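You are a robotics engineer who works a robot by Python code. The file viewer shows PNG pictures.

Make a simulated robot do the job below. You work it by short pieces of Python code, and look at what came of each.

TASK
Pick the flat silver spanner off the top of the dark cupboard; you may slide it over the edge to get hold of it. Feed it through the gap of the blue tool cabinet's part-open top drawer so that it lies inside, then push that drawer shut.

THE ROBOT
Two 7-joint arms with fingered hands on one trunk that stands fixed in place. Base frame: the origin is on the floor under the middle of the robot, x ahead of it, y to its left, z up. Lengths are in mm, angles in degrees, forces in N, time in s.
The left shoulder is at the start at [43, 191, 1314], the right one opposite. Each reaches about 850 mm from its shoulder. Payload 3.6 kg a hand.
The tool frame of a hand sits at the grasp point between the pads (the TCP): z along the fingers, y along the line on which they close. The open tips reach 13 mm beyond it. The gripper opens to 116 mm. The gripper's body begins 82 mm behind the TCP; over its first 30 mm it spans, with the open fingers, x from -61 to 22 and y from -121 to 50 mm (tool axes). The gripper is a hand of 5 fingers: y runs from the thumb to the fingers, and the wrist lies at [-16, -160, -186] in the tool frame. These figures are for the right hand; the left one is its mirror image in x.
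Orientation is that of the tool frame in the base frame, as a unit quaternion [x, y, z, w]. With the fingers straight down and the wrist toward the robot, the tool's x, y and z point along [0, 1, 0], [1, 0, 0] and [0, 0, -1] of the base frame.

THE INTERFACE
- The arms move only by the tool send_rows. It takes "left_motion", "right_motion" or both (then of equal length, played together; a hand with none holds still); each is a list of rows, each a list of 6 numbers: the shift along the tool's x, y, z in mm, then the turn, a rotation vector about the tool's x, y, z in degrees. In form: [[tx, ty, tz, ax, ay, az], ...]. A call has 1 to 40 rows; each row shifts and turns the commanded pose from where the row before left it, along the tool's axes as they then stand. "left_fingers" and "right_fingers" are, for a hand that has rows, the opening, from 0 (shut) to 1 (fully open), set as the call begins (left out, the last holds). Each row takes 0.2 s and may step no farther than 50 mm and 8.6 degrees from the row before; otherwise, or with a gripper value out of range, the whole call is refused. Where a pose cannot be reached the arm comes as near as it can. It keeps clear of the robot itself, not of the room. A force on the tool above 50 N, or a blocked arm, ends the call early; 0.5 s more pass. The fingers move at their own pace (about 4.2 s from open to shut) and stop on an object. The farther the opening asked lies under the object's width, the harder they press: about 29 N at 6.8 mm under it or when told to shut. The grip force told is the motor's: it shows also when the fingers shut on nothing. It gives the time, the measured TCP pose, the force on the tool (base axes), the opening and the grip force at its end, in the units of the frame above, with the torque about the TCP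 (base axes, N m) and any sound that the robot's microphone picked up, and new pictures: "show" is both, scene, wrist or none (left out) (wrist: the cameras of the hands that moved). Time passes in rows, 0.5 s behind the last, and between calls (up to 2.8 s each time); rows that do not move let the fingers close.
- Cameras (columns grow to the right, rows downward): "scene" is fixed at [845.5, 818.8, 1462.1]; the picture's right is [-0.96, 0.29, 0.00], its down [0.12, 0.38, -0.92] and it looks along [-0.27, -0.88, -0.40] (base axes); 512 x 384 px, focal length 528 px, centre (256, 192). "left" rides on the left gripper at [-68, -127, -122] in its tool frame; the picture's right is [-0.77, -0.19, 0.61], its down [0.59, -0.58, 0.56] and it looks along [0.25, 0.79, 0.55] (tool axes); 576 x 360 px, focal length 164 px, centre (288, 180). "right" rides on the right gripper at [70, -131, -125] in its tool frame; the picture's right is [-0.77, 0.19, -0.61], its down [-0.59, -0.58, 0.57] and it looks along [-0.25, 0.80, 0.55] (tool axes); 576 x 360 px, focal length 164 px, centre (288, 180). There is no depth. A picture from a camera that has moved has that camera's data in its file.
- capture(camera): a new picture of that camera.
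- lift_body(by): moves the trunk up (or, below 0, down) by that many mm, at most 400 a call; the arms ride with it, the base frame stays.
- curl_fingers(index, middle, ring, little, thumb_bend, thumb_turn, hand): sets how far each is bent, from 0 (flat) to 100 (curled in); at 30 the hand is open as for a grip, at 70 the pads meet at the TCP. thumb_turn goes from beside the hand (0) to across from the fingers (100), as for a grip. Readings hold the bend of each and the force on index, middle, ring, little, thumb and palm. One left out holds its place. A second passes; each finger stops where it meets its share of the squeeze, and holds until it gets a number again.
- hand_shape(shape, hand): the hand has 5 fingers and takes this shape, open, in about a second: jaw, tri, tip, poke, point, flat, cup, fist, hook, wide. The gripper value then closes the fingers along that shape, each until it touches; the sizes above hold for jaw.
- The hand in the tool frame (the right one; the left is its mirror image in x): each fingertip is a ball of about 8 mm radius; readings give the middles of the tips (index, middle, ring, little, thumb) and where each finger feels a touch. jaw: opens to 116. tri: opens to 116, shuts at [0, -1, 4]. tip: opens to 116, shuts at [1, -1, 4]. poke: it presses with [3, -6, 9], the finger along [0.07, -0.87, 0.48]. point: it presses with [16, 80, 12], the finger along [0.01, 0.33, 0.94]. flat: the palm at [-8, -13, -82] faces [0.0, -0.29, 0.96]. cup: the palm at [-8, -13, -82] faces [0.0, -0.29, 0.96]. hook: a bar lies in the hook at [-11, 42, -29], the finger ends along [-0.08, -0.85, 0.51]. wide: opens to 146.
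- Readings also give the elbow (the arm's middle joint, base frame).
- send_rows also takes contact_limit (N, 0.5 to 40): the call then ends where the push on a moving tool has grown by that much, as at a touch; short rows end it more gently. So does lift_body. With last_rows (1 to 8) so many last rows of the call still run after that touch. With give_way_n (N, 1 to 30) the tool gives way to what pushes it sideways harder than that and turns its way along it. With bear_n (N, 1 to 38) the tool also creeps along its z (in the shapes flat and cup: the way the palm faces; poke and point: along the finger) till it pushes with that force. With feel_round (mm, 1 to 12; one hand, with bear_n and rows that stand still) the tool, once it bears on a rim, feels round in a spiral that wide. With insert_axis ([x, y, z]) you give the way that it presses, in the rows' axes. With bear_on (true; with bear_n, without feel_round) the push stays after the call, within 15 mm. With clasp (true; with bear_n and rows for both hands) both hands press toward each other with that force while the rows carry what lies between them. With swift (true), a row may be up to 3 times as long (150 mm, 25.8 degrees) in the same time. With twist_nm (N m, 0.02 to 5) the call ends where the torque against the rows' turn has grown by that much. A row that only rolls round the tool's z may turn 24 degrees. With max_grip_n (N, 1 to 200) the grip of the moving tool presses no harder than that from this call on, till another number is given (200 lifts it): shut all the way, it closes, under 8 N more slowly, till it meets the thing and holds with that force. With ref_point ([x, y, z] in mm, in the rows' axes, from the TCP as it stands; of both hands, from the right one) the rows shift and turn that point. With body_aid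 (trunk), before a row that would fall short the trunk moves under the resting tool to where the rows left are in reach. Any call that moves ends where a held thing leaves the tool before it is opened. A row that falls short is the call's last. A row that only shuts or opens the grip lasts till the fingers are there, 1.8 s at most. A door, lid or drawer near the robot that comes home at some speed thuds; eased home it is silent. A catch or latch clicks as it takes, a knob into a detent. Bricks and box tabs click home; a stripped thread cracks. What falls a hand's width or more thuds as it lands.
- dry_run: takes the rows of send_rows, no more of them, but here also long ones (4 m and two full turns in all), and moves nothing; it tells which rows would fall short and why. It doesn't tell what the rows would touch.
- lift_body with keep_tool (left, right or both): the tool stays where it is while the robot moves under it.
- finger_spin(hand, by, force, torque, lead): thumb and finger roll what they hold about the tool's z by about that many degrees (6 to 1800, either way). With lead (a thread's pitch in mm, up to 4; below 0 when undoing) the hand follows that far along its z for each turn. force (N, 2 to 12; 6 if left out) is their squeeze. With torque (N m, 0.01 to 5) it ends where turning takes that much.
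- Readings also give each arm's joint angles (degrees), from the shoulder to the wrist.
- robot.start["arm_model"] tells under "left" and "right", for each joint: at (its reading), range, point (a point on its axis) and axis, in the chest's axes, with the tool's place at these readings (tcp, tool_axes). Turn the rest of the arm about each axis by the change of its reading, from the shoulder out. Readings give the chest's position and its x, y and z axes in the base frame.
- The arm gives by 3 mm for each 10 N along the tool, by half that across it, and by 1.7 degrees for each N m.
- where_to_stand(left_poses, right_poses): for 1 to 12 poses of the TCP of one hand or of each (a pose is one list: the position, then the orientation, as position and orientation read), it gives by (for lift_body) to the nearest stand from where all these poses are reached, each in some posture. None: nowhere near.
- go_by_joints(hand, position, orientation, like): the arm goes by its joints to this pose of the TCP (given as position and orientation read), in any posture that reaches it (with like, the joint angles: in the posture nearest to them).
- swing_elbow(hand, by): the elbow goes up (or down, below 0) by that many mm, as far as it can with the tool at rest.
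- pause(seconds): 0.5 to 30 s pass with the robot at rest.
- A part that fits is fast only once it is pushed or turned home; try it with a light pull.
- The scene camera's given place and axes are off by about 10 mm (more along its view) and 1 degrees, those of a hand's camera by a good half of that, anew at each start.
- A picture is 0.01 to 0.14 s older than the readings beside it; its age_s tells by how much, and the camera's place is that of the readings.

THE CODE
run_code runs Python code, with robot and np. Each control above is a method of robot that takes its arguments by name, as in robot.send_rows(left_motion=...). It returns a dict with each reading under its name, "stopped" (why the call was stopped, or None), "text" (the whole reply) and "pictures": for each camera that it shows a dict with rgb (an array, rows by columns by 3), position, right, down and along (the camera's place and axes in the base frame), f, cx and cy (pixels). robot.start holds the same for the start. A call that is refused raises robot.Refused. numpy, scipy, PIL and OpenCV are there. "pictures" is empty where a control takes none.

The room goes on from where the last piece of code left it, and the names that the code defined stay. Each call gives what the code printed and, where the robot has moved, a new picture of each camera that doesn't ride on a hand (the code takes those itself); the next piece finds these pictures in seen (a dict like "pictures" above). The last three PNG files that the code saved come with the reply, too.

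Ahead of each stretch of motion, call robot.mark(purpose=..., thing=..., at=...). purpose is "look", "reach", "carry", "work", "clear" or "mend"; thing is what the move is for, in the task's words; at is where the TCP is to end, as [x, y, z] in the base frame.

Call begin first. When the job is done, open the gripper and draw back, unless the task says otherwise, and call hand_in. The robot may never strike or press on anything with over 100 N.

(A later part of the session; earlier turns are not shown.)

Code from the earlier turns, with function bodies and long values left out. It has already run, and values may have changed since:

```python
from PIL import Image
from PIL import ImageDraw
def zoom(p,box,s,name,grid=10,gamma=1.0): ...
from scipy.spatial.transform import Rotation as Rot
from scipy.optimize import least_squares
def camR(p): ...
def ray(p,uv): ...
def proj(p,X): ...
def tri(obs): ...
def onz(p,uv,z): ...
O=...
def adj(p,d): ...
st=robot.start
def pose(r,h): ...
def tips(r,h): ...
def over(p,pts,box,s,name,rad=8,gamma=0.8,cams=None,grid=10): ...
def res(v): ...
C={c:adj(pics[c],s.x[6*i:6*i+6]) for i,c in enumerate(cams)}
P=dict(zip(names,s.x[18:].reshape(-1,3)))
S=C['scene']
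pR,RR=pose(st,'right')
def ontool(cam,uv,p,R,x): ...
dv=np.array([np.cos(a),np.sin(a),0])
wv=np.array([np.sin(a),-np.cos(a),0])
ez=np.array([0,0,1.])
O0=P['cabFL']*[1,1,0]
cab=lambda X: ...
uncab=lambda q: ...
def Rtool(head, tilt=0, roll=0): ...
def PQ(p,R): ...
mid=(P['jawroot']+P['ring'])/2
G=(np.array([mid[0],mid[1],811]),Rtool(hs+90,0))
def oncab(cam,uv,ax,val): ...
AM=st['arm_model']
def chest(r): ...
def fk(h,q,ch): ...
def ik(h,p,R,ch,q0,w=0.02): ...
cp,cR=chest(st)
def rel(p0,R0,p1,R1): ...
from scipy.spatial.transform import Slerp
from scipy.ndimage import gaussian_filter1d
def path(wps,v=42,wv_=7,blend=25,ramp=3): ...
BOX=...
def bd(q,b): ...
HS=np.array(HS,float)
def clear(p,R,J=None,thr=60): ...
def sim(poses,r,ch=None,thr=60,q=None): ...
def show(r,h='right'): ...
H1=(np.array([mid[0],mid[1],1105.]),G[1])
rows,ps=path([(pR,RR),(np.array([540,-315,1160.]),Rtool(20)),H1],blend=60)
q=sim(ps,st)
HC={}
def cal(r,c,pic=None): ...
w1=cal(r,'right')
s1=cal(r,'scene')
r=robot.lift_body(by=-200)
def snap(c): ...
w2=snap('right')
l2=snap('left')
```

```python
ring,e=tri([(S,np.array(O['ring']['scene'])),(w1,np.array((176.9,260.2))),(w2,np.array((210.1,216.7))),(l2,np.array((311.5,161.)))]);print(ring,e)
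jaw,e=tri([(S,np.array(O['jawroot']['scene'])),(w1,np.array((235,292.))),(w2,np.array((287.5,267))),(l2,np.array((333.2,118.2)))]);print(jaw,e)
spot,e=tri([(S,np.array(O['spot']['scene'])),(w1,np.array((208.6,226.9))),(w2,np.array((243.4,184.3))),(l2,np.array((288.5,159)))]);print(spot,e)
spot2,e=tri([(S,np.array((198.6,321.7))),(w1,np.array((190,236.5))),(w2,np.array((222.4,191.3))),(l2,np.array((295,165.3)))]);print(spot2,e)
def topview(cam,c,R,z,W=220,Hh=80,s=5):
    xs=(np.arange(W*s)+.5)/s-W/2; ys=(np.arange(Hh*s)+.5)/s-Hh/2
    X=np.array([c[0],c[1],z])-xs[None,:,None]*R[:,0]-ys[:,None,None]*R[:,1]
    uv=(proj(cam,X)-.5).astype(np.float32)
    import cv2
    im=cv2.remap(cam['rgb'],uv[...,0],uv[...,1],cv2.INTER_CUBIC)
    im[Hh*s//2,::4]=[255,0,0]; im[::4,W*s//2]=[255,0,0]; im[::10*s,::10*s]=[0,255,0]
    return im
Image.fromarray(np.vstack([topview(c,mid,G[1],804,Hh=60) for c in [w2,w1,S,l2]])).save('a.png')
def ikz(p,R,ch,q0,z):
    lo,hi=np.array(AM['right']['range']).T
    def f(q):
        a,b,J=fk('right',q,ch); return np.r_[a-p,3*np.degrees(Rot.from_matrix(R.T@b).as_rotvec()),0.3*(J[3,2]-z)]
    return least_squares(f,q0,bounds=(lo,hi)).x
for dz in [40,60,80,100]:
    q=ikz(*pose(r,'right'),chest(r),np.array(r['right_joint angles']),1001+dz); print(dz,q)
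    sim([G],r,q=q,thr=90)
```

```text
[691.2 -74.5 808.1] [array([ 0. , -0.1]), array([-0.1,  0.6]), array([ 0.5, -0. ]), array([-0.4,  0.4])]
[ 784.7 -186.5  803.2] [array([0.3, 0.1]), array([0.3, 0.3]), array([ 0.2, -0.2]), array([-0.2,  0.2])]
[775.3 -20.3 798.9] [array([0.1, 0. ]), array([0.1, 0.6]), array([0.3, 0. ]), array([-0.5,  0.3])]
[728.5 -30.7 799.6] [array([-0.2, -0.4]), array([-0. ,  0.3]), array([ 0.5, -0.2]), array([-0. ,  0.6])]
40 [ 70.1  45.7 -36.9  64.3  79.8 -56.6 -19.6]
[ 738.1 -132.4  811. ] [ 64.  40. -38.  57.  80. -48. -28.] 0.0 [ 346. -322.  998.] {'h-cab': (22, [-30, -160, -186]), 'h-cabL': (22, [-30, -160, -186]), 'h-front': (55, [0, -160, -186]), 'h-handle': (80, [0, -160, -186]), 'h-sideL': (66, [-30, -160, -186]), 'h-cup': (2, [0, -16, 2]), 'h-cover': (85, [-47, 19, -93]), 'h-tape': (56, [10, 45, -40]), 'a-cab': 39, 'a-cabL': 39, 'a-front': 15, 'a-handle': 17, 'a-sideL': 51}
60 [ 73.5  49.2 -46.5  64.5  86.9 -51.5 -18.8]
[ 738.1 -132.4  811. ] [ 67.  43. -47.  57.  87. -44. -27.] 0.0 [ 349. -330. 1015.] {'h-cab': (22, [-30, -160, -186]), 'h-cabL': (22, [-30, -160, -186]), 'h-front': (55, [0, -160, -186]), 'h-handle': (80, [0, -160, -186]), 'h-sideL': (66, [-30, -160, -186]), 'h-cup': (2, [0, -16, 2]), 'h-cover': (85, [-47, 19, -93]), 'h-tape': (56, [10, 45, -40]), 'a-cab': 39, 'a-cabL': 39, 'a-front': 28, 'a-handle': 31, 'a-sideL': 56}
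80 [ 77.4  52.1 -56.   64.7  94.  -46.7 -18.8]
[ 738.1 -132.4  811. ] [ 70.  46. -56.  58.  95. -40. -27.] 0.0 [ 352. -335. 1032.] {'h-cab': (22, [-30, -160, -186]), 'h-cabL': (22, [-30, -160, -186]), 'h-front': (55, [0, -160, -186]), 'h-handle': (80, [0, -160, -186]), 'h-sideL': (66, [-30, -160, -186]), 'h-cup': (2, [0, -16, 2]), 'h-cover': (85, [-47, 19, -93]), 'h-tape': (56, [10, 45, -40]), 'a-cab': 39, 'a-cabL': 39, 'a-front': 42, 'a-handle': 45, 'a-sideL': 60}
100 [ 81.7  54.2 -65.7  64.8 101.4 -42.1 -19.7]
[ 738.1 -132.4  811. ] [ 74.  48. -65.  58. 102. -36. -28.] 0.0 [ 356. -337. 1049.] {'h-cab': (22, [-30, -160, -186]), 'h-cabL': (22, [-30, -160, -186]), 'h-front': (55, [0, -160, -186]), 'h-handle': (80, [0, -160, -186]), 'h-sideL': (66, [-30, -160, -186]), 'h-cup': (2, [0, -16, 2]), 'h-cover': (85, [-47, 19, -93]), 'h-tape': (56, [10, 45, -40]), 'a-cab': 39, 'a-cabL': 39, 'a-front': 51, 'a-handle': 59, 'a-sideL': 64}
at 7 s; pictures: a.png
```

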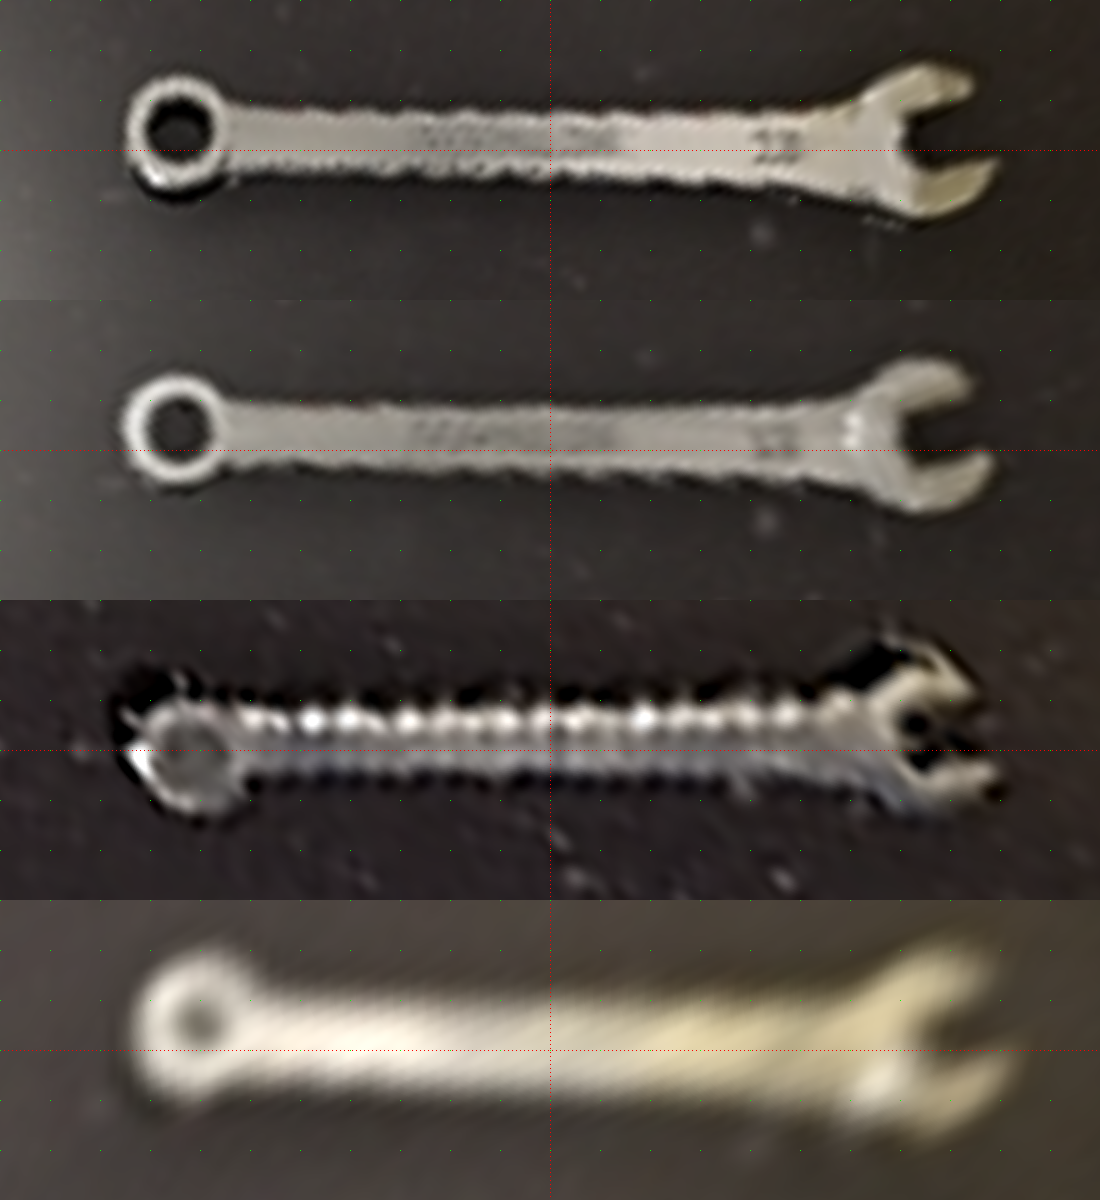

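```python
Rg=Rtool(39.7,-1.0)
gp=mid+1.3*G[1][:,1]-2*G[1][:,0]; print(gp)
robot.mark(purpose='reach',thing='flat silver spanner',at=[float(gp[0]),float(gp[1]),812])
r=robot.swing_elbow(hand='right',by=80); print(r['stopped'],r['right_elbow'],r['right_position'])
if r['right_elbow'][2]>1055:
    rows,ps=path([pose(r,'right'),(np.array([gp[0],gp[1],826]),Rg)],v=22,ramp=2)
    r=robot.send_rows(right_motion=rows,show='both')
    w3=cal(r,'right'); s3=cal(r,'scene'); l3=snap('left')
    over(w3,np.r_[tips(r,'right'),[ring,jaw]],(220,150,380,280),7,'a.png')
    over(s3,np.r_[tips(r,'right'),[ring,jaw]],(130,220,240,330),8,'b.png')
    over(l3,np.r_[tips(r,'right'),[ring,jaw]],(270,90,360,180),9,'c.png')
show(r); sim([pose(r,'right')],r)
```

```text
[ 740.4 -133.1  804.6]
None [355.0, -348.3, 1071.1] [736.4, -131.3, 906.3]
stopped: None
clock: 9.7
right_position: [739.5, -133.2, 824.8]
right_orientation: [0.425, 0.905, 0.005, 0.0]
right_force: [-0.1, 0.5, -0.7]
right_torque: [-0.02, 0.04, 0.05]
right_gripper_width: 32.7
right_grasp_force: 0.0
right_shape: jaw
right_bend: [59.0, 59.0, 59.0, 59.0, 59.0, 100.0]
right_finger forces: [0.0, 0.0, 0.0, 0.0, 0.0, 0.1]
right_fingertips: [[9.3, 24.5, 5.0], [-10.1, 24.3, 4.7], [-27.3, 24.1, -0.3], [-44.0, 27.8, -16.1], [0.3, -25.0, 4.2]]
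right_joint angles: [69.7, 45.9, -52.9, 58.6, 91.7, -41.6, -25.4]
right_elbow: [351.5, -336.6, 1032.4]
right joints allow a turn about the tool's z of: [0.0, 0.0]
trunk travel left (down, up): [-302.0, 461.0]
chest position: [48.3, -0.3, 1108.8]
chest axes: [[0.9873, 0.0001, -0.1587], [0.0, 1.0, 0.0003], [0.1587, -0.0003, 0.9873]]
[ 739.5 -133.2  824.8] [ 70.  46. -53.  59.  92. -42. -25.] 0.0 [ 351. -338. 1032.] {'h-cab': (27, [-30, -160, -186]), 'h-cabL': (27, [-30, -160, -186]), 'h-cup': (15, [0, -16, 2]), 'a-cab': 43, 'a-cabL': 43, 'a-front': 45, 'a-handle': 49}
at 10 s; pictures: scene, a.png, b.png, c.png
```

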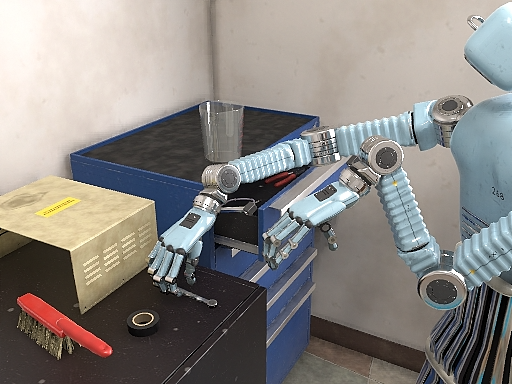

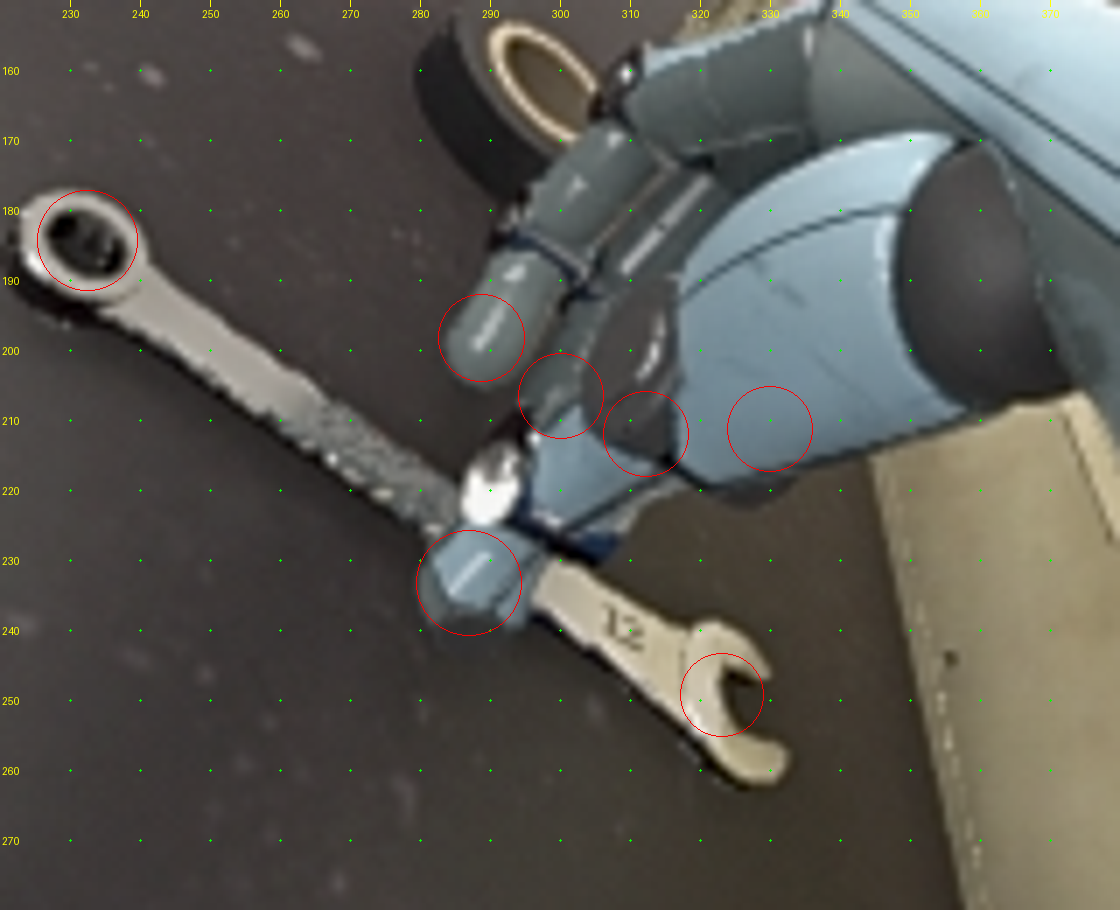

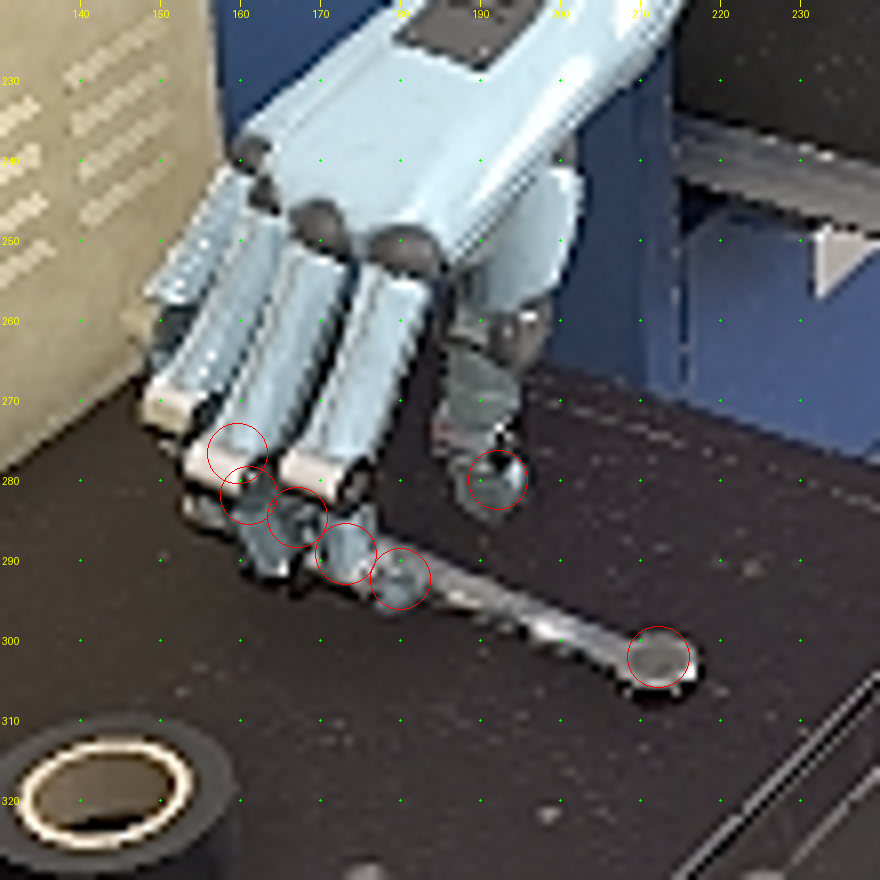

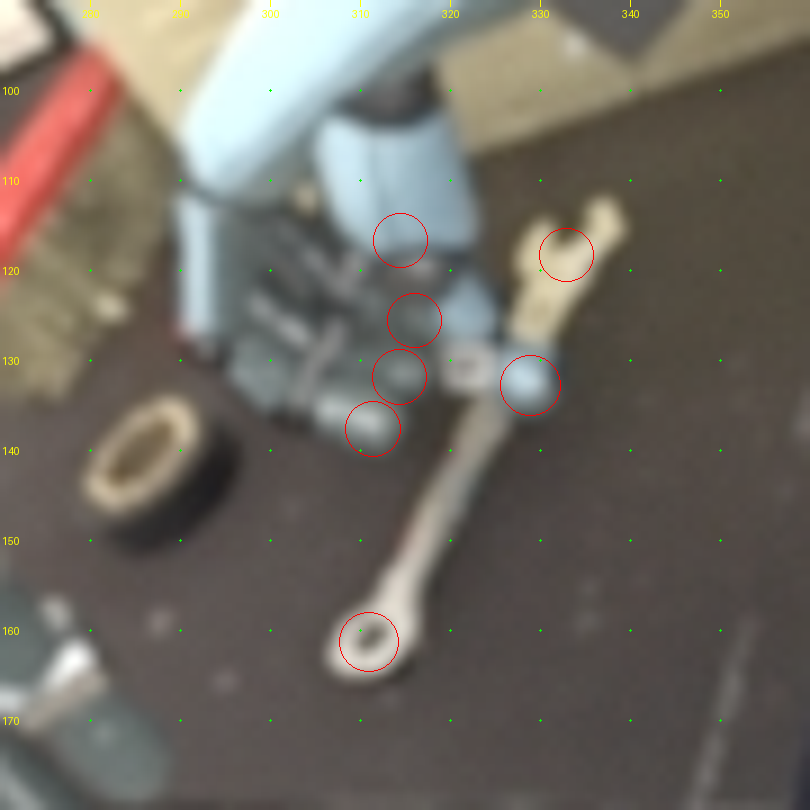

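```python
p_,R_=pose(r,'right'); dn=R_.T@np.array([0,0,-1.])
rows=[list(map(float,dn*s_))+[0,0,0] for s_ in [4,4,2.5]+[1.2]*8]
r=robot.send_rows(right_motion=rows,right_fingers=0.22,contact_limit=4,show='both'); show(r)
def three(r):
    global w3,s3,l3
    w3=snap('right'); s3=snap('scene'); l3=snap('left')
    over(w3,np.r_[tips(r,'right'),[ring,jaw]],(210,140,380,280),6,'a.png')
    over(s3,np.r_[tips(r,'right'),[ring,jaw]],(130,220,240,330),8,'b.png')
    over(l3,np.r_[tips(r,'right'),[ring,jaw]],(270,90,360,180),9,'c.png')
three(r); print(tips(r,'right'))
```

```text
stopped: stopped in row 8 (right hand): the force on the tool changed by as much as was asked; the commanded pose now lies on the row's line, as far along as the tool got
clock: 11.9
right_position: [742.1, -133.6, 812.9]
right_orientation: [0.425, 0.905, 0.007, 0.001]
right_force: [0.1, -0.3, 0.7]
right_torque: [-0.02, -0.01, 0.0]
right_gripper_width: 26.9
right_grasp_force: 0.0
right_shape: jaw
right_bend: [61.0, 61.0, 61.0, 61.0, 60.0, 100.0]
right_finger forces: [1.1, 0.2, 0.0, 0.1, 0.1, 0.1]
right_fingertips: [[8.7, 20.0, 4.1], [-9.8, 21.2, 5.4], [-27.6, 20.3, -0.6], [-44.2, 24.4, -17.1], [-0.3, -22.1, 3.7]]
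right_touch: [[12.8, 18.7, 13.0], -, -, -, -]
right_joint angles: [68.6, 44.7, -52.3, 57.0, 92.0, -40.7, -27.4]
right_elbow: [352.8, -331.2, 1022.1]
right joints allow a turn about the tool's z of: [0.0, 0.0]
trunk travel left (down, up): [-302.0, 461.0]
chest position: [48.3, -0.3, 1108.8]
chest axes: [[0.9873, -0.0001, -0.1587], [0.0001, 1.0, 0.0003], [0.1587, -0.0003, 0.9873]]
stopped in row 8 (right hand): the force on the tool changed by as much as was asked; the commanded pose now lies on the row's line, as far along as the tool got
[[ 752.  -114.1  809.1]
 [ 764.7 -127.5  807.7]
 [ 775.3 -141.9  813.7]
 [ 789.  -152.2  830.1]
 [ 725.3 -147.9  808.9]]
at 12 s; pictures: scene, a.png, b.png, c.png
```

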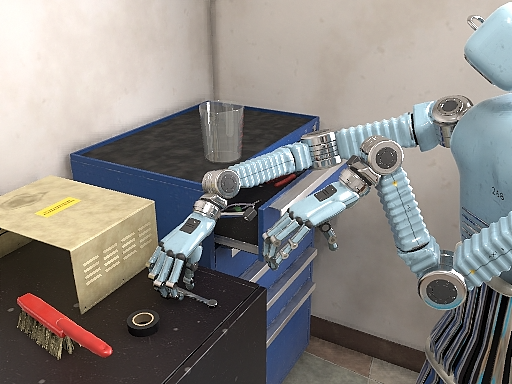

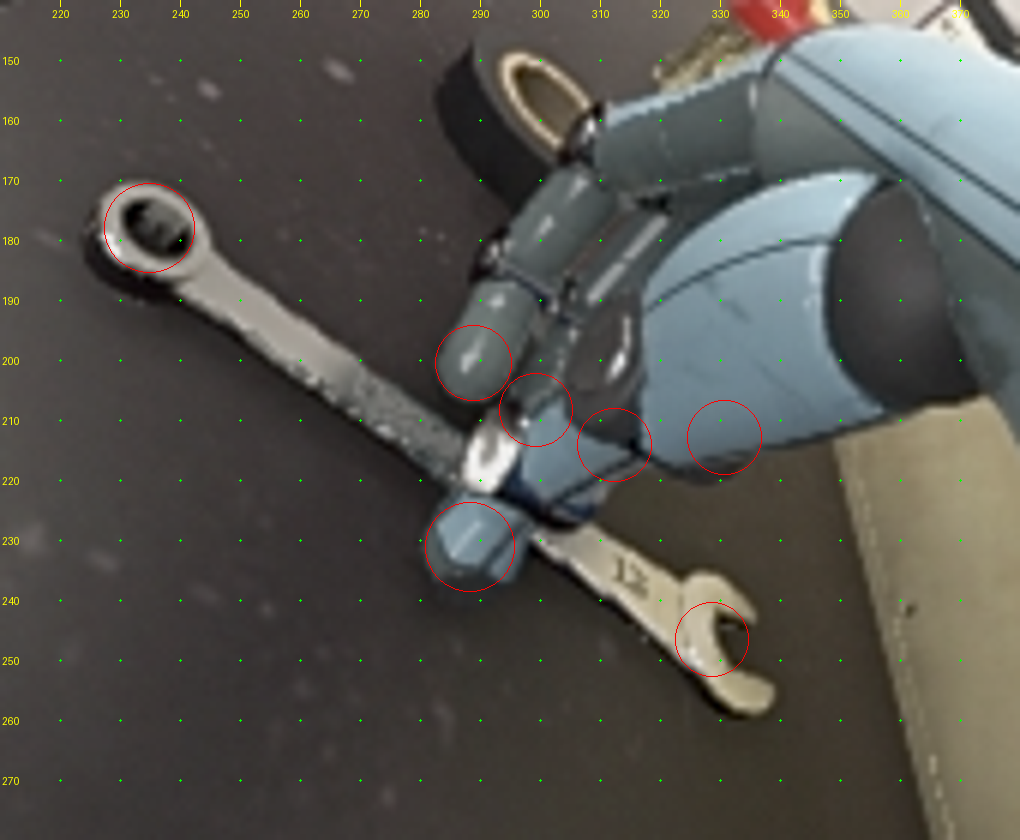

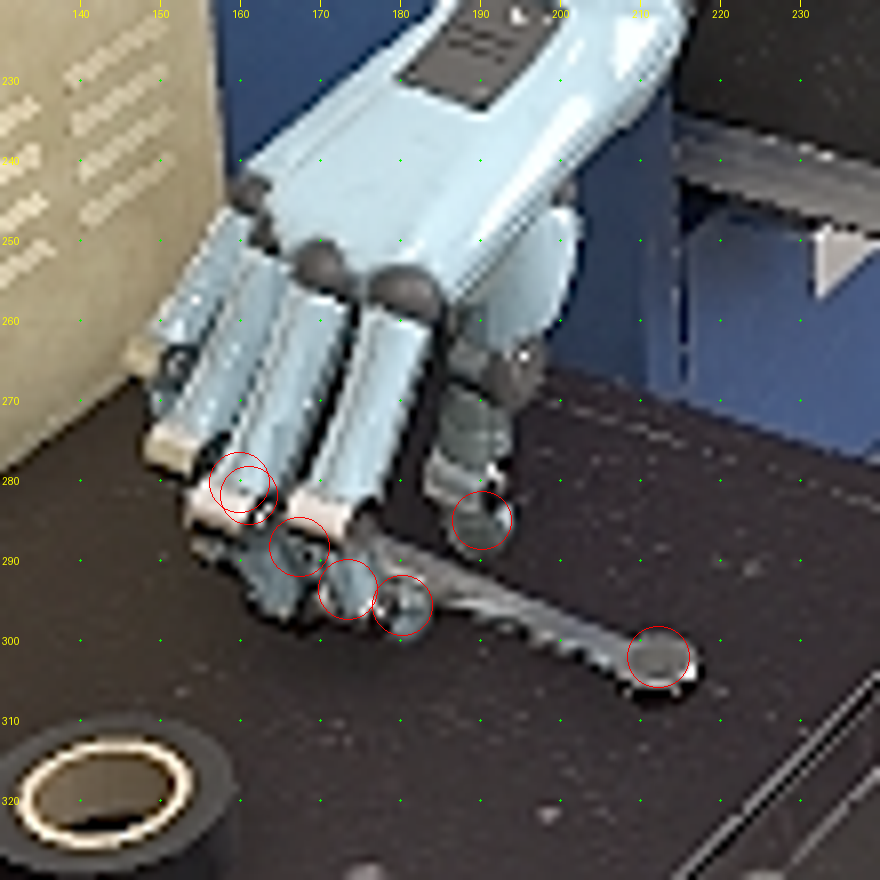

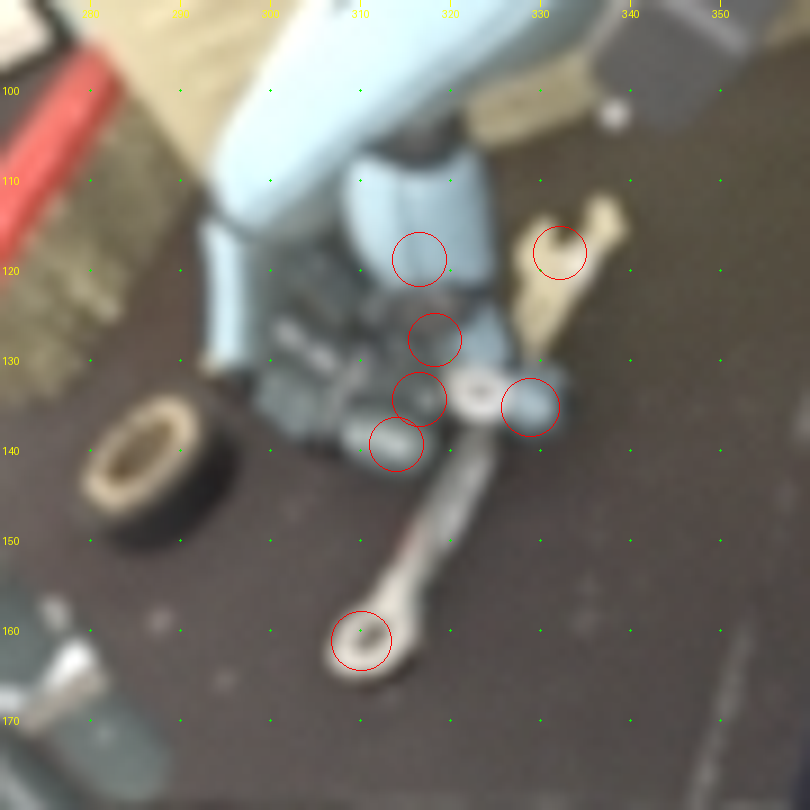

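```python
r=robot.send_rows(right_motion=[[0,-0.5,1.2,0,0,0]]+[[0]*6]*5,right_fingers=0,max_grip_n=12); show(r)
three(r); print(tips(r,'right'))
```

```text
stopped: None
clock: 13.3
right_position: [740.1, -133.9, 813.2]
right_orientation: [0.425, 0.905, 0.007, 0.001]
right_force: [-0.6, -0.1, 4.5]
right_mean force: [-0.74, -0.14, 3.88]
right_torque: [-0.01, 0.04, 0.01]
right_gripper_width: 8.0
right_grasp_force: 4.7
right_shape: jaw
right_bend: [69.0, 68.0, 71.0, 71.0, 66.0, 100.0]
right_finger forces: [1.8, 1.4, 0.1, 0.0, 4.3, 0.0]
right_fingertips: [[9.2, 9.4, 4.4], [-9.0, 9.8, 4.5], [-27.2, 5.2, 0.3], [-43.6, 8.6, -17.4], [-0.1, -12.7, 3.5]]
right_touch: [[9.5, 5.3, 8.2], [-9.9, 5.7, 9.7], -, -, [0.3, -8.6, 9.6]]
right_joint angles: [68.6, 44.9, -52.3, 57.4, 91.8, -40.7, -27.1]
right_elbow: [352.9, -332.9, 1022.5]
right joints allow a turn about the tool's z of: [0.0, 0.0]
trunk travel left (down, up): [-302.0, 461.0]
chest position: [47.8, -0.2, 1108.8]
chest axes: [[0.9874, -0.0002, -0.1583], [0.0002, 1.0, 0.0002], [0.1583, -0.0003, 0.9874]]
[[ 741.5 -120.8  809. ]
 [ 753.4 -134.5  808.8]
 [ 761.5 -151.5  812.9]
 [ 774.4 -162.2  830.5]
 [ 730.4 -142.   809.5]]
at 13 s; pictures: scene, a.png, b.png, c.png
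```

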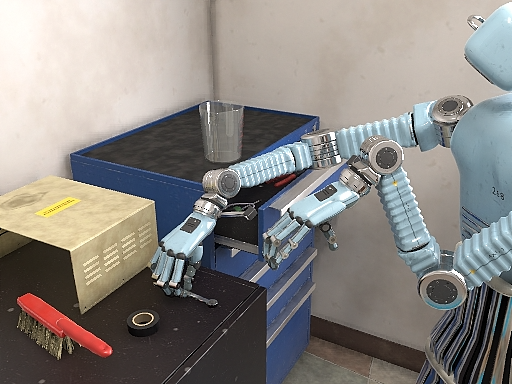

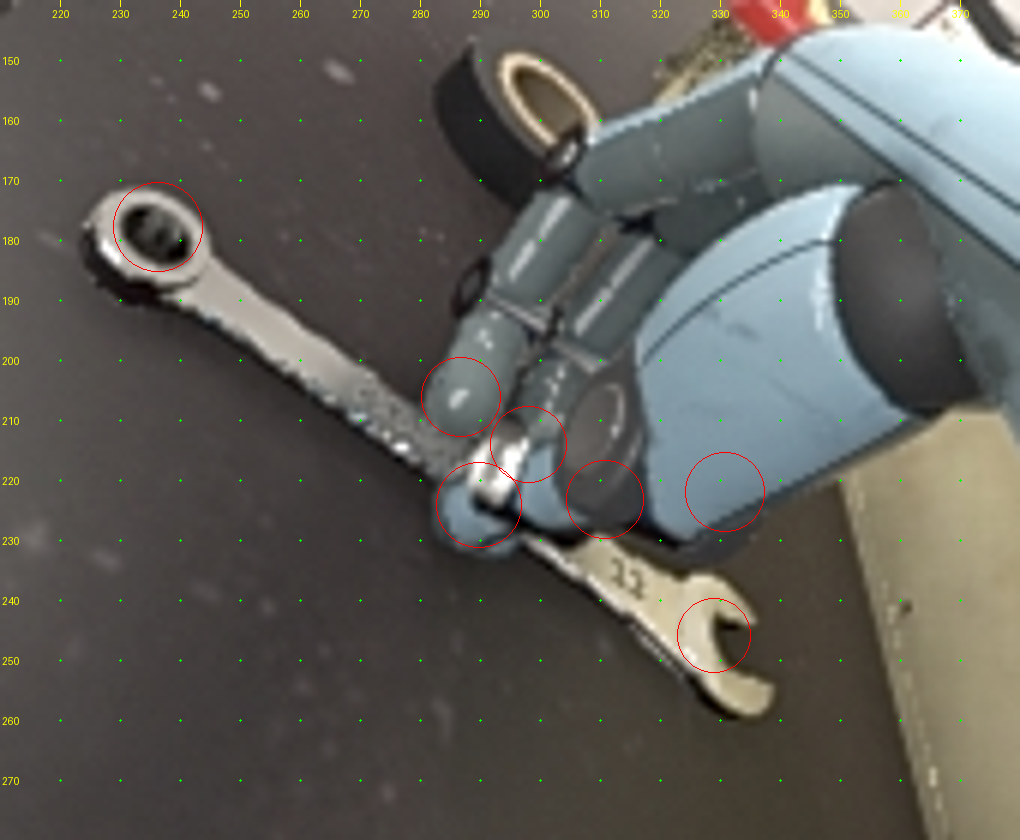

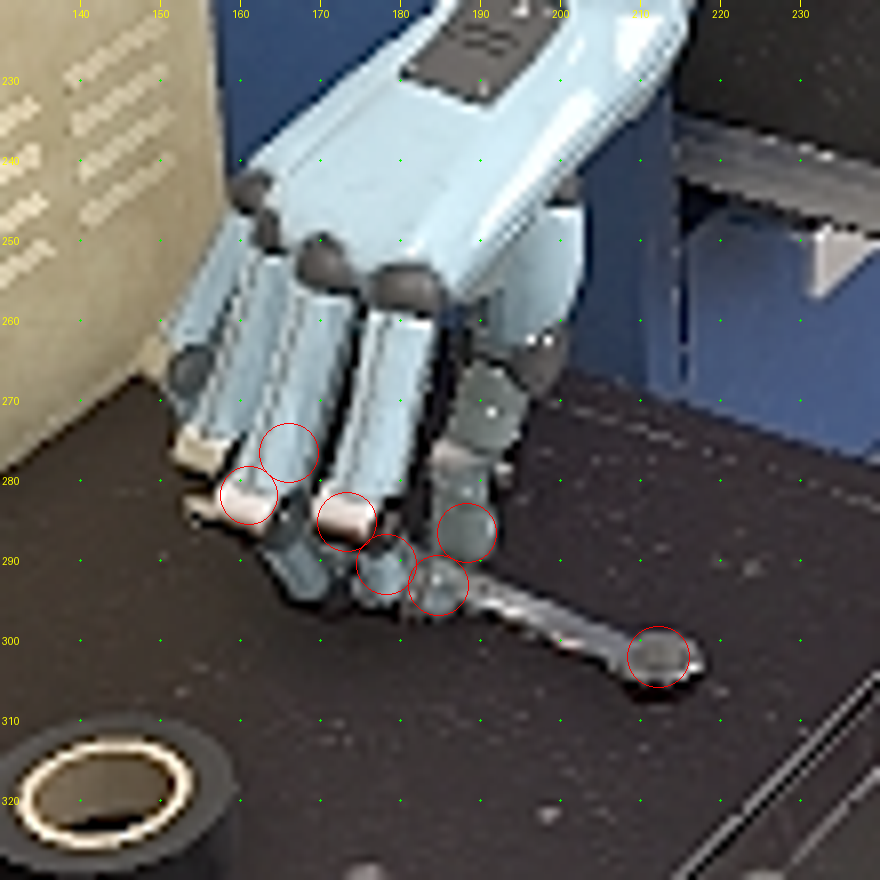

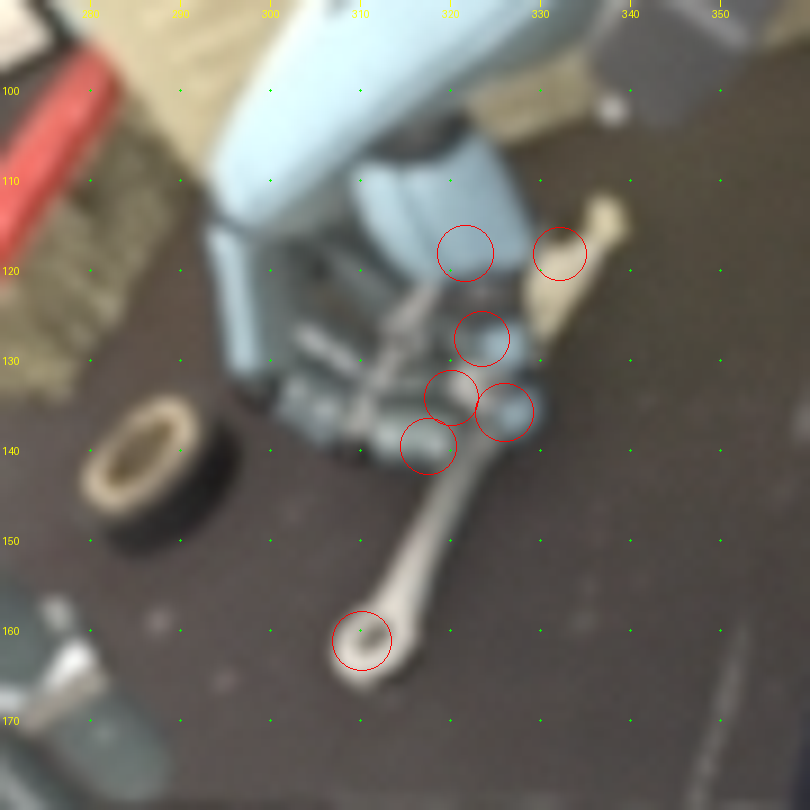

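```python
import cv2
def cabview(cam,d0,d1,w0,w1_,z,s=4):
    ds=d0+(np.arange(int((d1-d0)*s))+.5)/s; ws=w0+(np.arange(int((w1_-w0)*s))+.5)/s
    X=O0+ds[None,:,None]*dv+ws[:,None,None]*wv+z*ez
    uv=(proj(cam,X)-.5).astype(np.float32)
    im=cv2.remap(cam['rgb'],uv[...,0],uv[...,1],cv2.INTER_CUBIC)
    im=Image.fromarray((255*(im/255.)**0.7).astype(np.uint8)); d=ImageDraw.Draw(im)
    for x in range(int(np.ceil(d0/10)*10),int(d1),10):
        if x%20==0: d.text(((x-d0)*s-10,2),str(x),fill=(255,255,0))
        for y in range(int(np.ceil(w0/10)*10),int(w1_),10): d.ellipse([(x-d0)*s-.6,(y-w0)*s-.6,(x-d0)*s+.6,(y-w0)*s+.6],fill=(0,255,0))
    for y in range(int(np.ceil(w0/20)*20),int(w1_),20): d.text((2,(y-w0)*s-5),str(y),fill=(255,255,0))
    return np.array(im)
Image.fromarray(np.vstack([cabview(c,-250,40,-255,-170,800,3.5) for c in [w3,w2,w1,s3]])).save('a.png')
X,e=tri([(S,np.array(O['doorspot']['scene'])),(w1,np.array((163.5,227.))),(w2,np.array((187,174.3))),(l2,np.array((288.7,185.2)))]);print(cab(X),e)
p_,R_=pose(r,'right')
X,e=tri([(w3,np.array((292,218.5))),(s3,np.array((192.5,278.)))]);print('IP',(X-p_)@R_,e)
print(cab(p_),cab(ring),cab(jaw))
print(cab(tips(r,'left')))
LP=(np.array([400,200,960.]),Rtool(0,15))
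rowsL,psL=path([pose(r,'left'),LP])
print(robot.dry_run(left_motion=rowsL)['text'])
zoom(l3,(0,0,576,360),2,'b.png',grid=40)
```

```text
[-205.7 -250.2  797.3] [array([-0.3, -0. ]), array([-0.4,  0.3]), array([ 0.4, -0.2]), array([-0.1,  0.2])]
IP [  7.7 -20.9 -15.4] [array([2., 0.]), array([0.7, 0.7])]
[ -65.1 -190.6  813.2] [-141.8 -197.6  808.1] [   3.6 -185.3  803.2]
[[-247.6 -139.9  913.8]
 [-260.5 -153.2  914. ]
 [-273.4 -166.1  919.2]
 [-284.4 -179.2  938.4]
 [-346.9  -52.7  924.6]]
left hand would fall short: row 1, 2, 3, 4, 5, 6, 7, 8, 9 (row 1: the arm would meet the robot's body; short by 9.0 mm and 0.0 degrees; another posture of the arm reaches the last pose; with body_aid the robot looks for a place from which the rows are in reach)
left fingertips at the last pose, as now bent (base frame): [[462.0, 191.0, 939.0], [462.0, 210.0, 939.0], [464.0, 228.0, 944.0], [469.0, 244.0, 963.0], [334.0, 200.0, 975.0]]
at 13 s; pictures: scene, a.png, b.png
```

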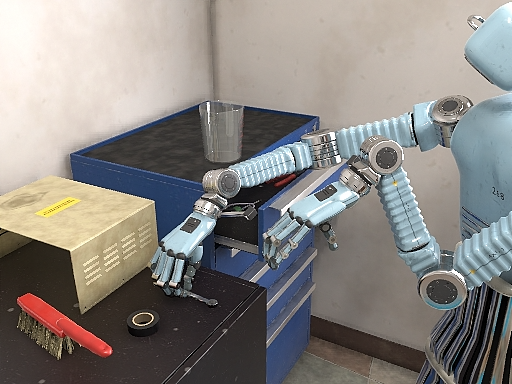

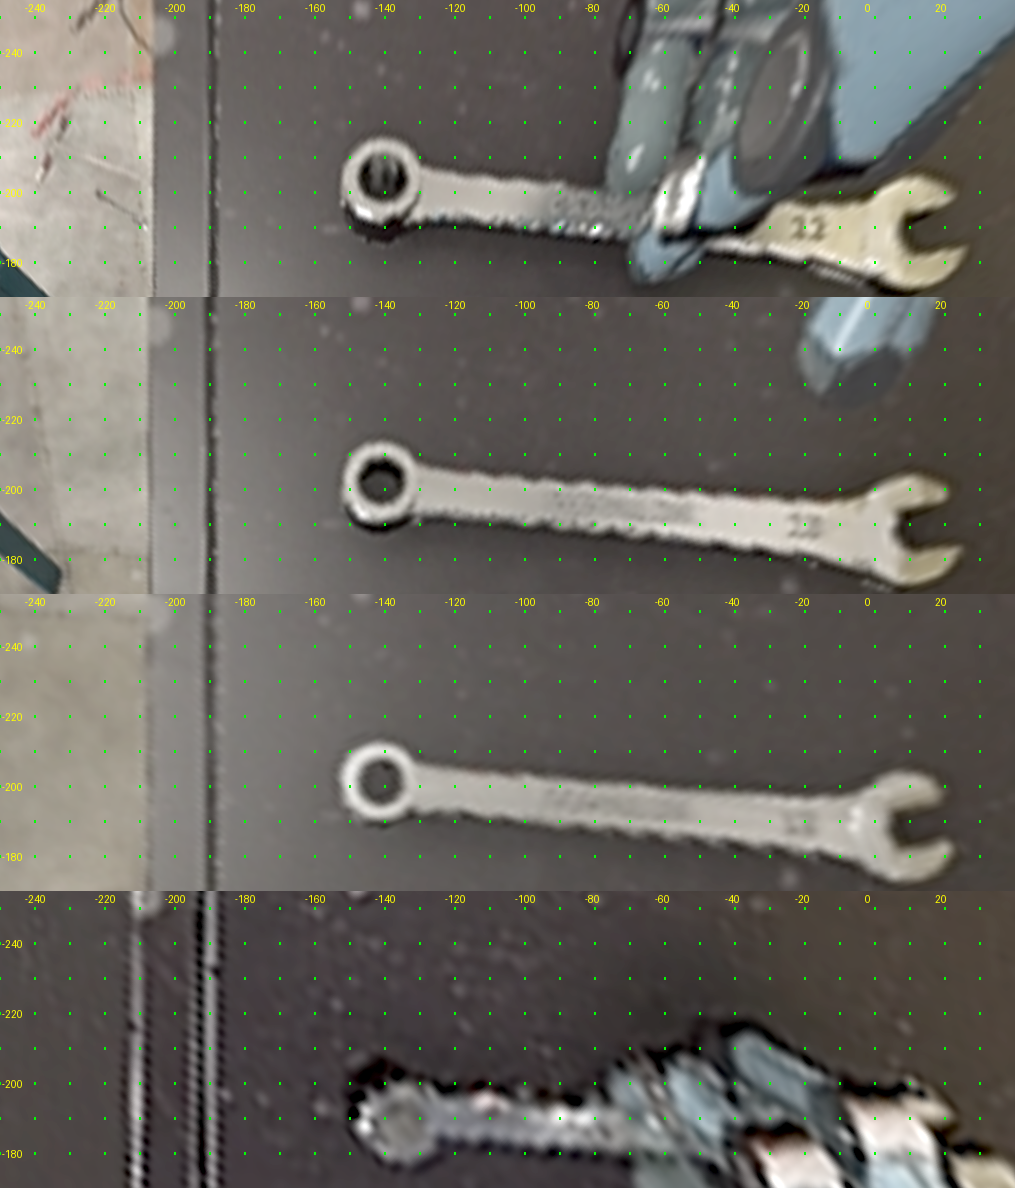

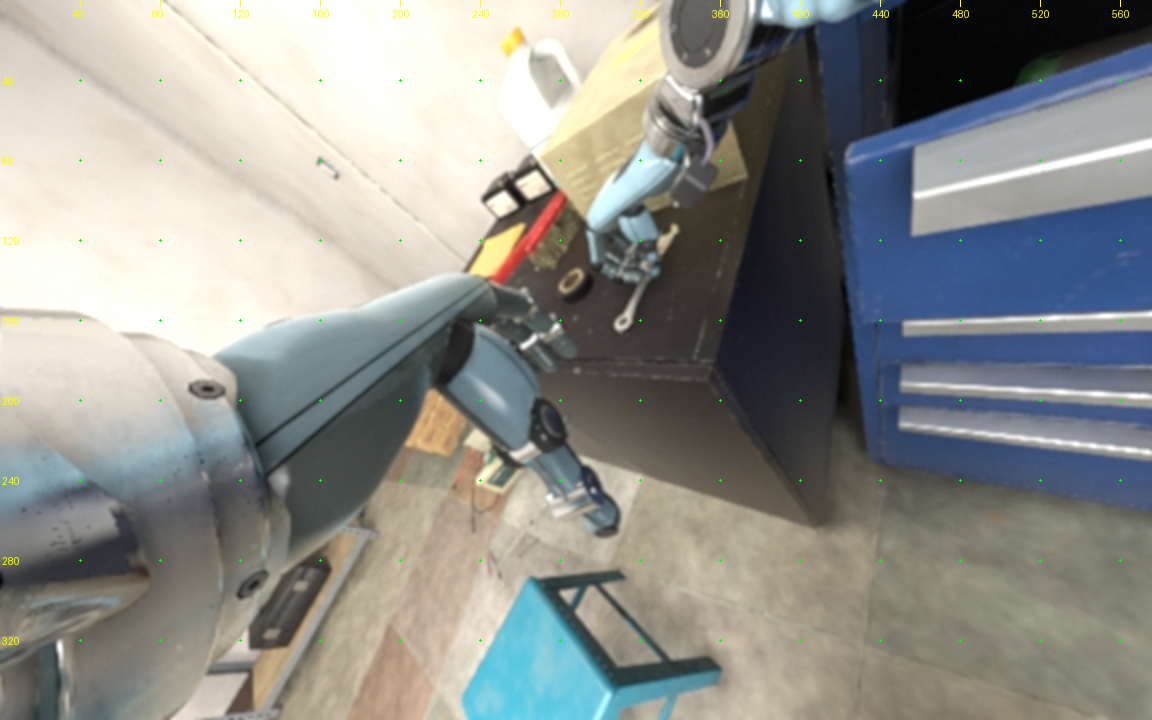

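```python
pl,Rl=pose(r,'left')
for p1,R1 in [([500,180,926],Rl),([520,180,926],Rl),([480,190,900],Rtool(0,-10)),([480,190,880],Rtool(0,-20)),([500,190,926],Rtool(0,-15)),([500,190,926],Rtool(-15,-10))]:
    rowsL,psL=path([(pl,Rl),(np.array(p1,float),R1)])
    print(p1,robot.dry_run(left_motion=rowsL)['text'])
```

```text
[500, 180, 926] left hand would fall short: row 2, 3, 4, 5, 6, 7, 8 (row 2: the arm would meet the robot's body; short by 13.0 mm and 0.0 degrees; another posture of the arm reaches the last pose; with body_aid the robot looks for a place from which the rows are in reach)
left fingertips at the last pose, as now bent (base frame): [[565.0, 171.0, 917.0], [565.0, 190.0, 917.0], [566.0, 208.0, 922.0], [567.0, 224.0, 942.0], [433.0, 180.0, 929.0]]
[520, 180, 926] left hand would fall short: row 7, 8 (row 7: the arm would meet the robot's body; short by 23.0 mm and 0.0 degrees; another posture of the arm reaches the last pose; with body_aid the robot looks for a place from which the rows are in reach)
left fingertips at the last pose, as now bent (base frame): [[585.0, 171.0, 917.0], [585.0, 190.0, 917.0], [586.0, 208.0, 922.0], [587.0, 224.0, 942.0], [453.0, 180.0, 928.0]]
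[480, 190, 900] left hand would fall short: row 6, 7, 8 (row 6: joint 4 at its end (1 is at the shoulder); short by 26.0 mm and 2.0 degrees; another posture of the arm reaches the last pose; with body_aid the robot looks for a place from which the rows are in reach)
left fingertips at the last pose, as now bent (base frame): [[546.0, 181.0, 908.0], [546.0, 200.0, 908.0], [545.0, 218.0, 913.0], [541.0, 234.0, 932.0], [414.0, 190.0, 886.0]]
[480, 190, 880] left hand would fall short: row 5, 6, 7, 8 (row 5: joint 4 at its end (1 is at the shoulder); short by 9.0 mm and 1.0 degrees; another posture of the arm reaches the last pose; with body_aid the robot looks for a place from which the rows are in reach)
left fingertips at the last pose, as now bent (base frame): [[544.0, 181.0, 899.0], [543.0, 200.0, 899.0], [542.0, 218.0, 904.0], [535.0, 234.0, 922.0], [418.0, 190.0, 854.0]]
[500, 190, 926] left hand would fall short: row 6, 7, 8 (row 6: joint 4 at its end (1 is at the shoulder); short by 23.0 mm and 2.0 degrees; another posture of the arm reaches the last pose; with body_aid the robot looks for a place from which the rows are in reach)
left fingertips at the last pose, as now bent (base frame): [[565.0, 181.0, 939.0], [565.0, 200.0, 939.0], [564.0, 218.0, 944.0], [558.0, 234.0, 964.0], [436.0, 190.0, 906.0]]
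[500, 190, 926] every row is in reach
left fingertips at the last pose, as now bent (base frame): [[561.0, 164.0, 934.0], [566.0, 183.0, 934.0], [570.0, 200.0, 939.0], [571.0, 217.0, 958.0], [437.0, 207.0, 912.0]]
at 13 s; pictures: scene
```

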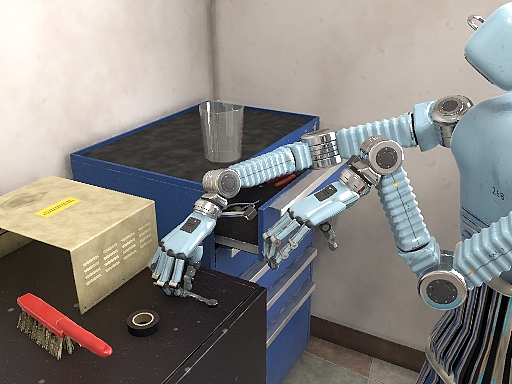

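```python
rowsL,psL=path([(pl,Rl),(np.array([530,205,926.]),Rtool(-15,-10))])
t=robot.dry_run(left_motion=rowsL)['text']; print(t)
if t.startswith('every'):
    robot.mark(purpose='clear',thing='room for the spanner at the edge of the dark cupboard',at=[530,205,926])
    r=robot.send_rows(left_motion=rowsL); print(r['text'])
    p_,R_=pose(r,'right'); ux=R_[:,0]*[1,1,0]; ux/=np.linalg.norm(ux)
    rows,ps=path([(p_,R_),(p_+ux*112,R_)],v=13,ramp=3)
    print(robot.dry_run(right_motion=rows)['text']); sim(ps[::3],r)
```

```text
every row is in reach
left fingertips at the last pose, as now bent (base frame): [[591.0, 179.0, 934.0], [596.0, 198.0, 934.0], [600.0, 215.0, 938.0], [601.0, 232.0, 958.0], [467.0, 222.0, 912.0]]
clock: 15.4
left_position: [529.6, 205.0, 926.9]
left_orientation: [0.791, 0.606, 0.052, 0.068]
left_force: [-0.7, 0.5, 0.1]
left_torque: [0.02, -0.01, 0.0]
left_gripper_width: 115.9
left_grasp_force: 0.0
left_shape: jaw
left_bend: [30.0, 30.0, 30.0, 30.0, 30.0, 98.0]
left_finger forces: [0.0, 0.0, 0.0, 0.0, 0.0, 0.0]
left_fingertips: [[-9.3, 65.6, 5.0], [9.2, 66.0, 4.8], [27.5, 65.6, -0.4], [44.5, 65.7, -19.6], [-0.2, -66.7, 4.5]]
left_joint angles: [26.0, 21.9, 16.0, 134.6, 33.5, -94.0, 1.4]
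left_elbow: [195.9, 305.0, 840.6]
right_position: [740.2, -133.2, 815.3]
right_orientation: [0.425, 0.905, 0.008, 0.002]
right_force: [0.1, 0.2, 4.5]
right_torque: [0.0, 0.0, 0.04]
right_gripper_width: 12.1
right_grasp_force: 5.7
right_shape: jaw
right_bend: [70.0, 69.0, 71.0, 71.0, 64.0, 100.0]
right_finger forces: [1.4, 2.2, 0.1, 0.0, 3.5, 0.0]
right_fingertips: [[9.2, 9.4, 4.4], [-9.0, 9.8, 4.5], [-27.2, 5.2, 0.3], [-43.6, 8.6, -17.4], [-0.4, -11.5, 3.5]]
right_touch: [[9.1, 3.9, 9.0], [-9.4, 4.7, 8.9], -, -, [-0.6, -9.2, 9.6]]
right_joint angles: [68.5, 45.0, -52.2, 57.5, 91.8, -40.7, -27.0]
right_elbow: [352.3, -336.9, 1024.5]
left joints allow a turn about the tool's z of: [190.0, -100.0]
trunk travel left (down, up): [-302.0, 461.0]
chest position: [47.8, 0.0, 1109.1]
chest axes: [[0.9874, 0.0001, -0.1581], [-0.0001, 1.0, 0.0], [0.1581, 0.0, 0.9874]]
every row is in reach
right fingertips at the last pose, as now bent (base frame): [[670.0, -35.0, 808.0], [683.0, -49.0, 808.0], [690.0, -65.0, 812.0], [703.0, -76.0, 829.0], [660.0, -55.0, 809.0]]
[ 740.2 -133.2  815.3] [ 68.  45. -52.  58.  92. -41. -27.] 0.0 [ 350. -335. 1026.] {'h-cab': (21, [-30, -160, -186]), 'h-cabL': (21, [-30, -160, -186]), 'h-front': (56, [0, -160, -186]), 'h-cup': (6, [0, -16, 2]), 'h-tape': (58, [10, 45, -40]), 'a-cab': 38, 'a-cabL': 38, 'a-front': 37, 'a-handle': 40}
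[ 724.3 -114.   815.3] [ 68.  47. -54.  65.  86. -39. -18.] 0.0 [ 344. -344. 1025.] {'h-cab': (43, [-30, -160, -186]), 'h-cabL': (43, [-30, -160, -186]), 'h-front': (48, [0, -160, -186]), 'h-cup': (6, [0, -16, 2]), 'h-tape': (57, [10, 45, -40]), 'a-front': 38, 'a-handle': 41}
[700.5 -85.3 815.3] [ 66.  48. -56.  75.  77. -38.  -5.] 0.0 [ 339. -352. 1023.] {'h-front': (47, [-30, -160, -186]), 'h-cup': (6, [0, -16, 2]), 'h-tape': (57, [-28, 45, -40]), 'a-front': 36, 'a-handle': 39}
[676.6 -56.6 815.3] [ 65.  48. -56.  83.  67. -39.   7.] 0.0 [ 336. -353. 1018.] {'h-front': (48, [-30, -160, -186]), 'h-cup': (6, [0, -16, 2]), 'a-front': 36, 'a-handle': 35}
at 15 s; pictures: scene
```

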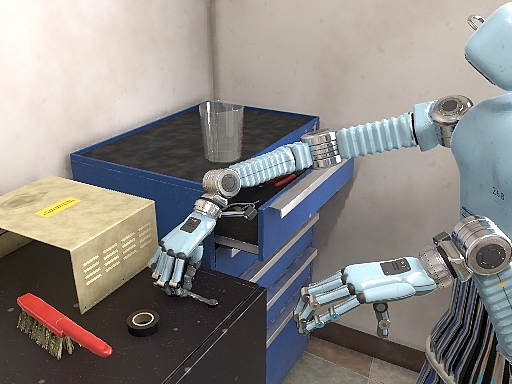

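```python
robot.mark(purpose='work',thing='flat silver spanner (slide it over the edge)',at=[float(v) for v in ps[-1][0]])
r=robot.send_rows(right_motion=rows,bear_n=6); show(r)
def views(r,d0=-290,d1=-40):
    global w3,s3,l3
    w3=snap('right'); s3=snap('scene'); l3=snap('left')
    Image.fromarray(np.vstack([cabview(c,d0,d1,-240,-165,803.5,4) for c in [w3,s3,l3]])).save('a.png')
    u,v=proj(s3,pose(r,'right')[0]).astype(int); v=min(v,330)
    over(s3,tips(r,'right'),(u-70,v-60,u+70,v+50),7,'b.png')
    over(w3,tips(r,'right'),(210,140,380,290),6,'c.png')
    print(cab(pose(r,'right')[0]),cab(tips(r,'right')))
views(r)
```

```text
stopped: None
clock: 17.9
right_position: [669.1, -49.3, 814.0]
right_orientation: [0.426, 0.905, 0.007, 0.003]
right_force: [1.2, -1.4, 6.2]
right_torque: [-0.04, 0.01, 0.01]
right_gripper_width: 11.8
right_grasp_force: 5.1
right_shape: jaw
right_bend: [70.0, 69.0, 71.0, 71.0, 64.0, 100.0]
right_finger forces: [1.3, 2.0, 0.1, 0.0, 4.7, 0.0]
right_fingertips: [[9.0, 7.4, 4.3], [-10.3, 8.7, 3.8], [-27.2, 5.2, 0.3], [-43.6, 8.6, -17.4], [-0.3, -10.0, 3.3]]
right_touch: [[9.2, 4.1, 9.7], [-8.8, 5.1, 9.6], -, -, [0.3, -11.7, 10.6]]
right_joint angles: [65.8, 48.4, -57.7, 84.6, 64.6, -38.8, 10.5]
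right_elbow: [337.0, -353.1, 1020.5]
right joints allow a turn about the tool's z of: [110.0, 0.0]
trunk travel left (down, up): [-302.0, 461.0]
chest position: [47.9, 0.0, 1109.1]
chest axes: [[0.9874, -0.0001, -0.1581], [0.0001, 1.0, 0.0], [0.1581, 0.0, 0.9874]]
[-175.2 -199.7  814. ] [[-183.5 -207.9  809.8]
 [-164.2 -207.5  810.3]
 [-147.7 -202.4  813.8]
 [-131.  -204.1  831.5]
 [-175.8 -189.7  810.5]]
at 18 s; pictures: scene, a.png, b.png, c.png
```

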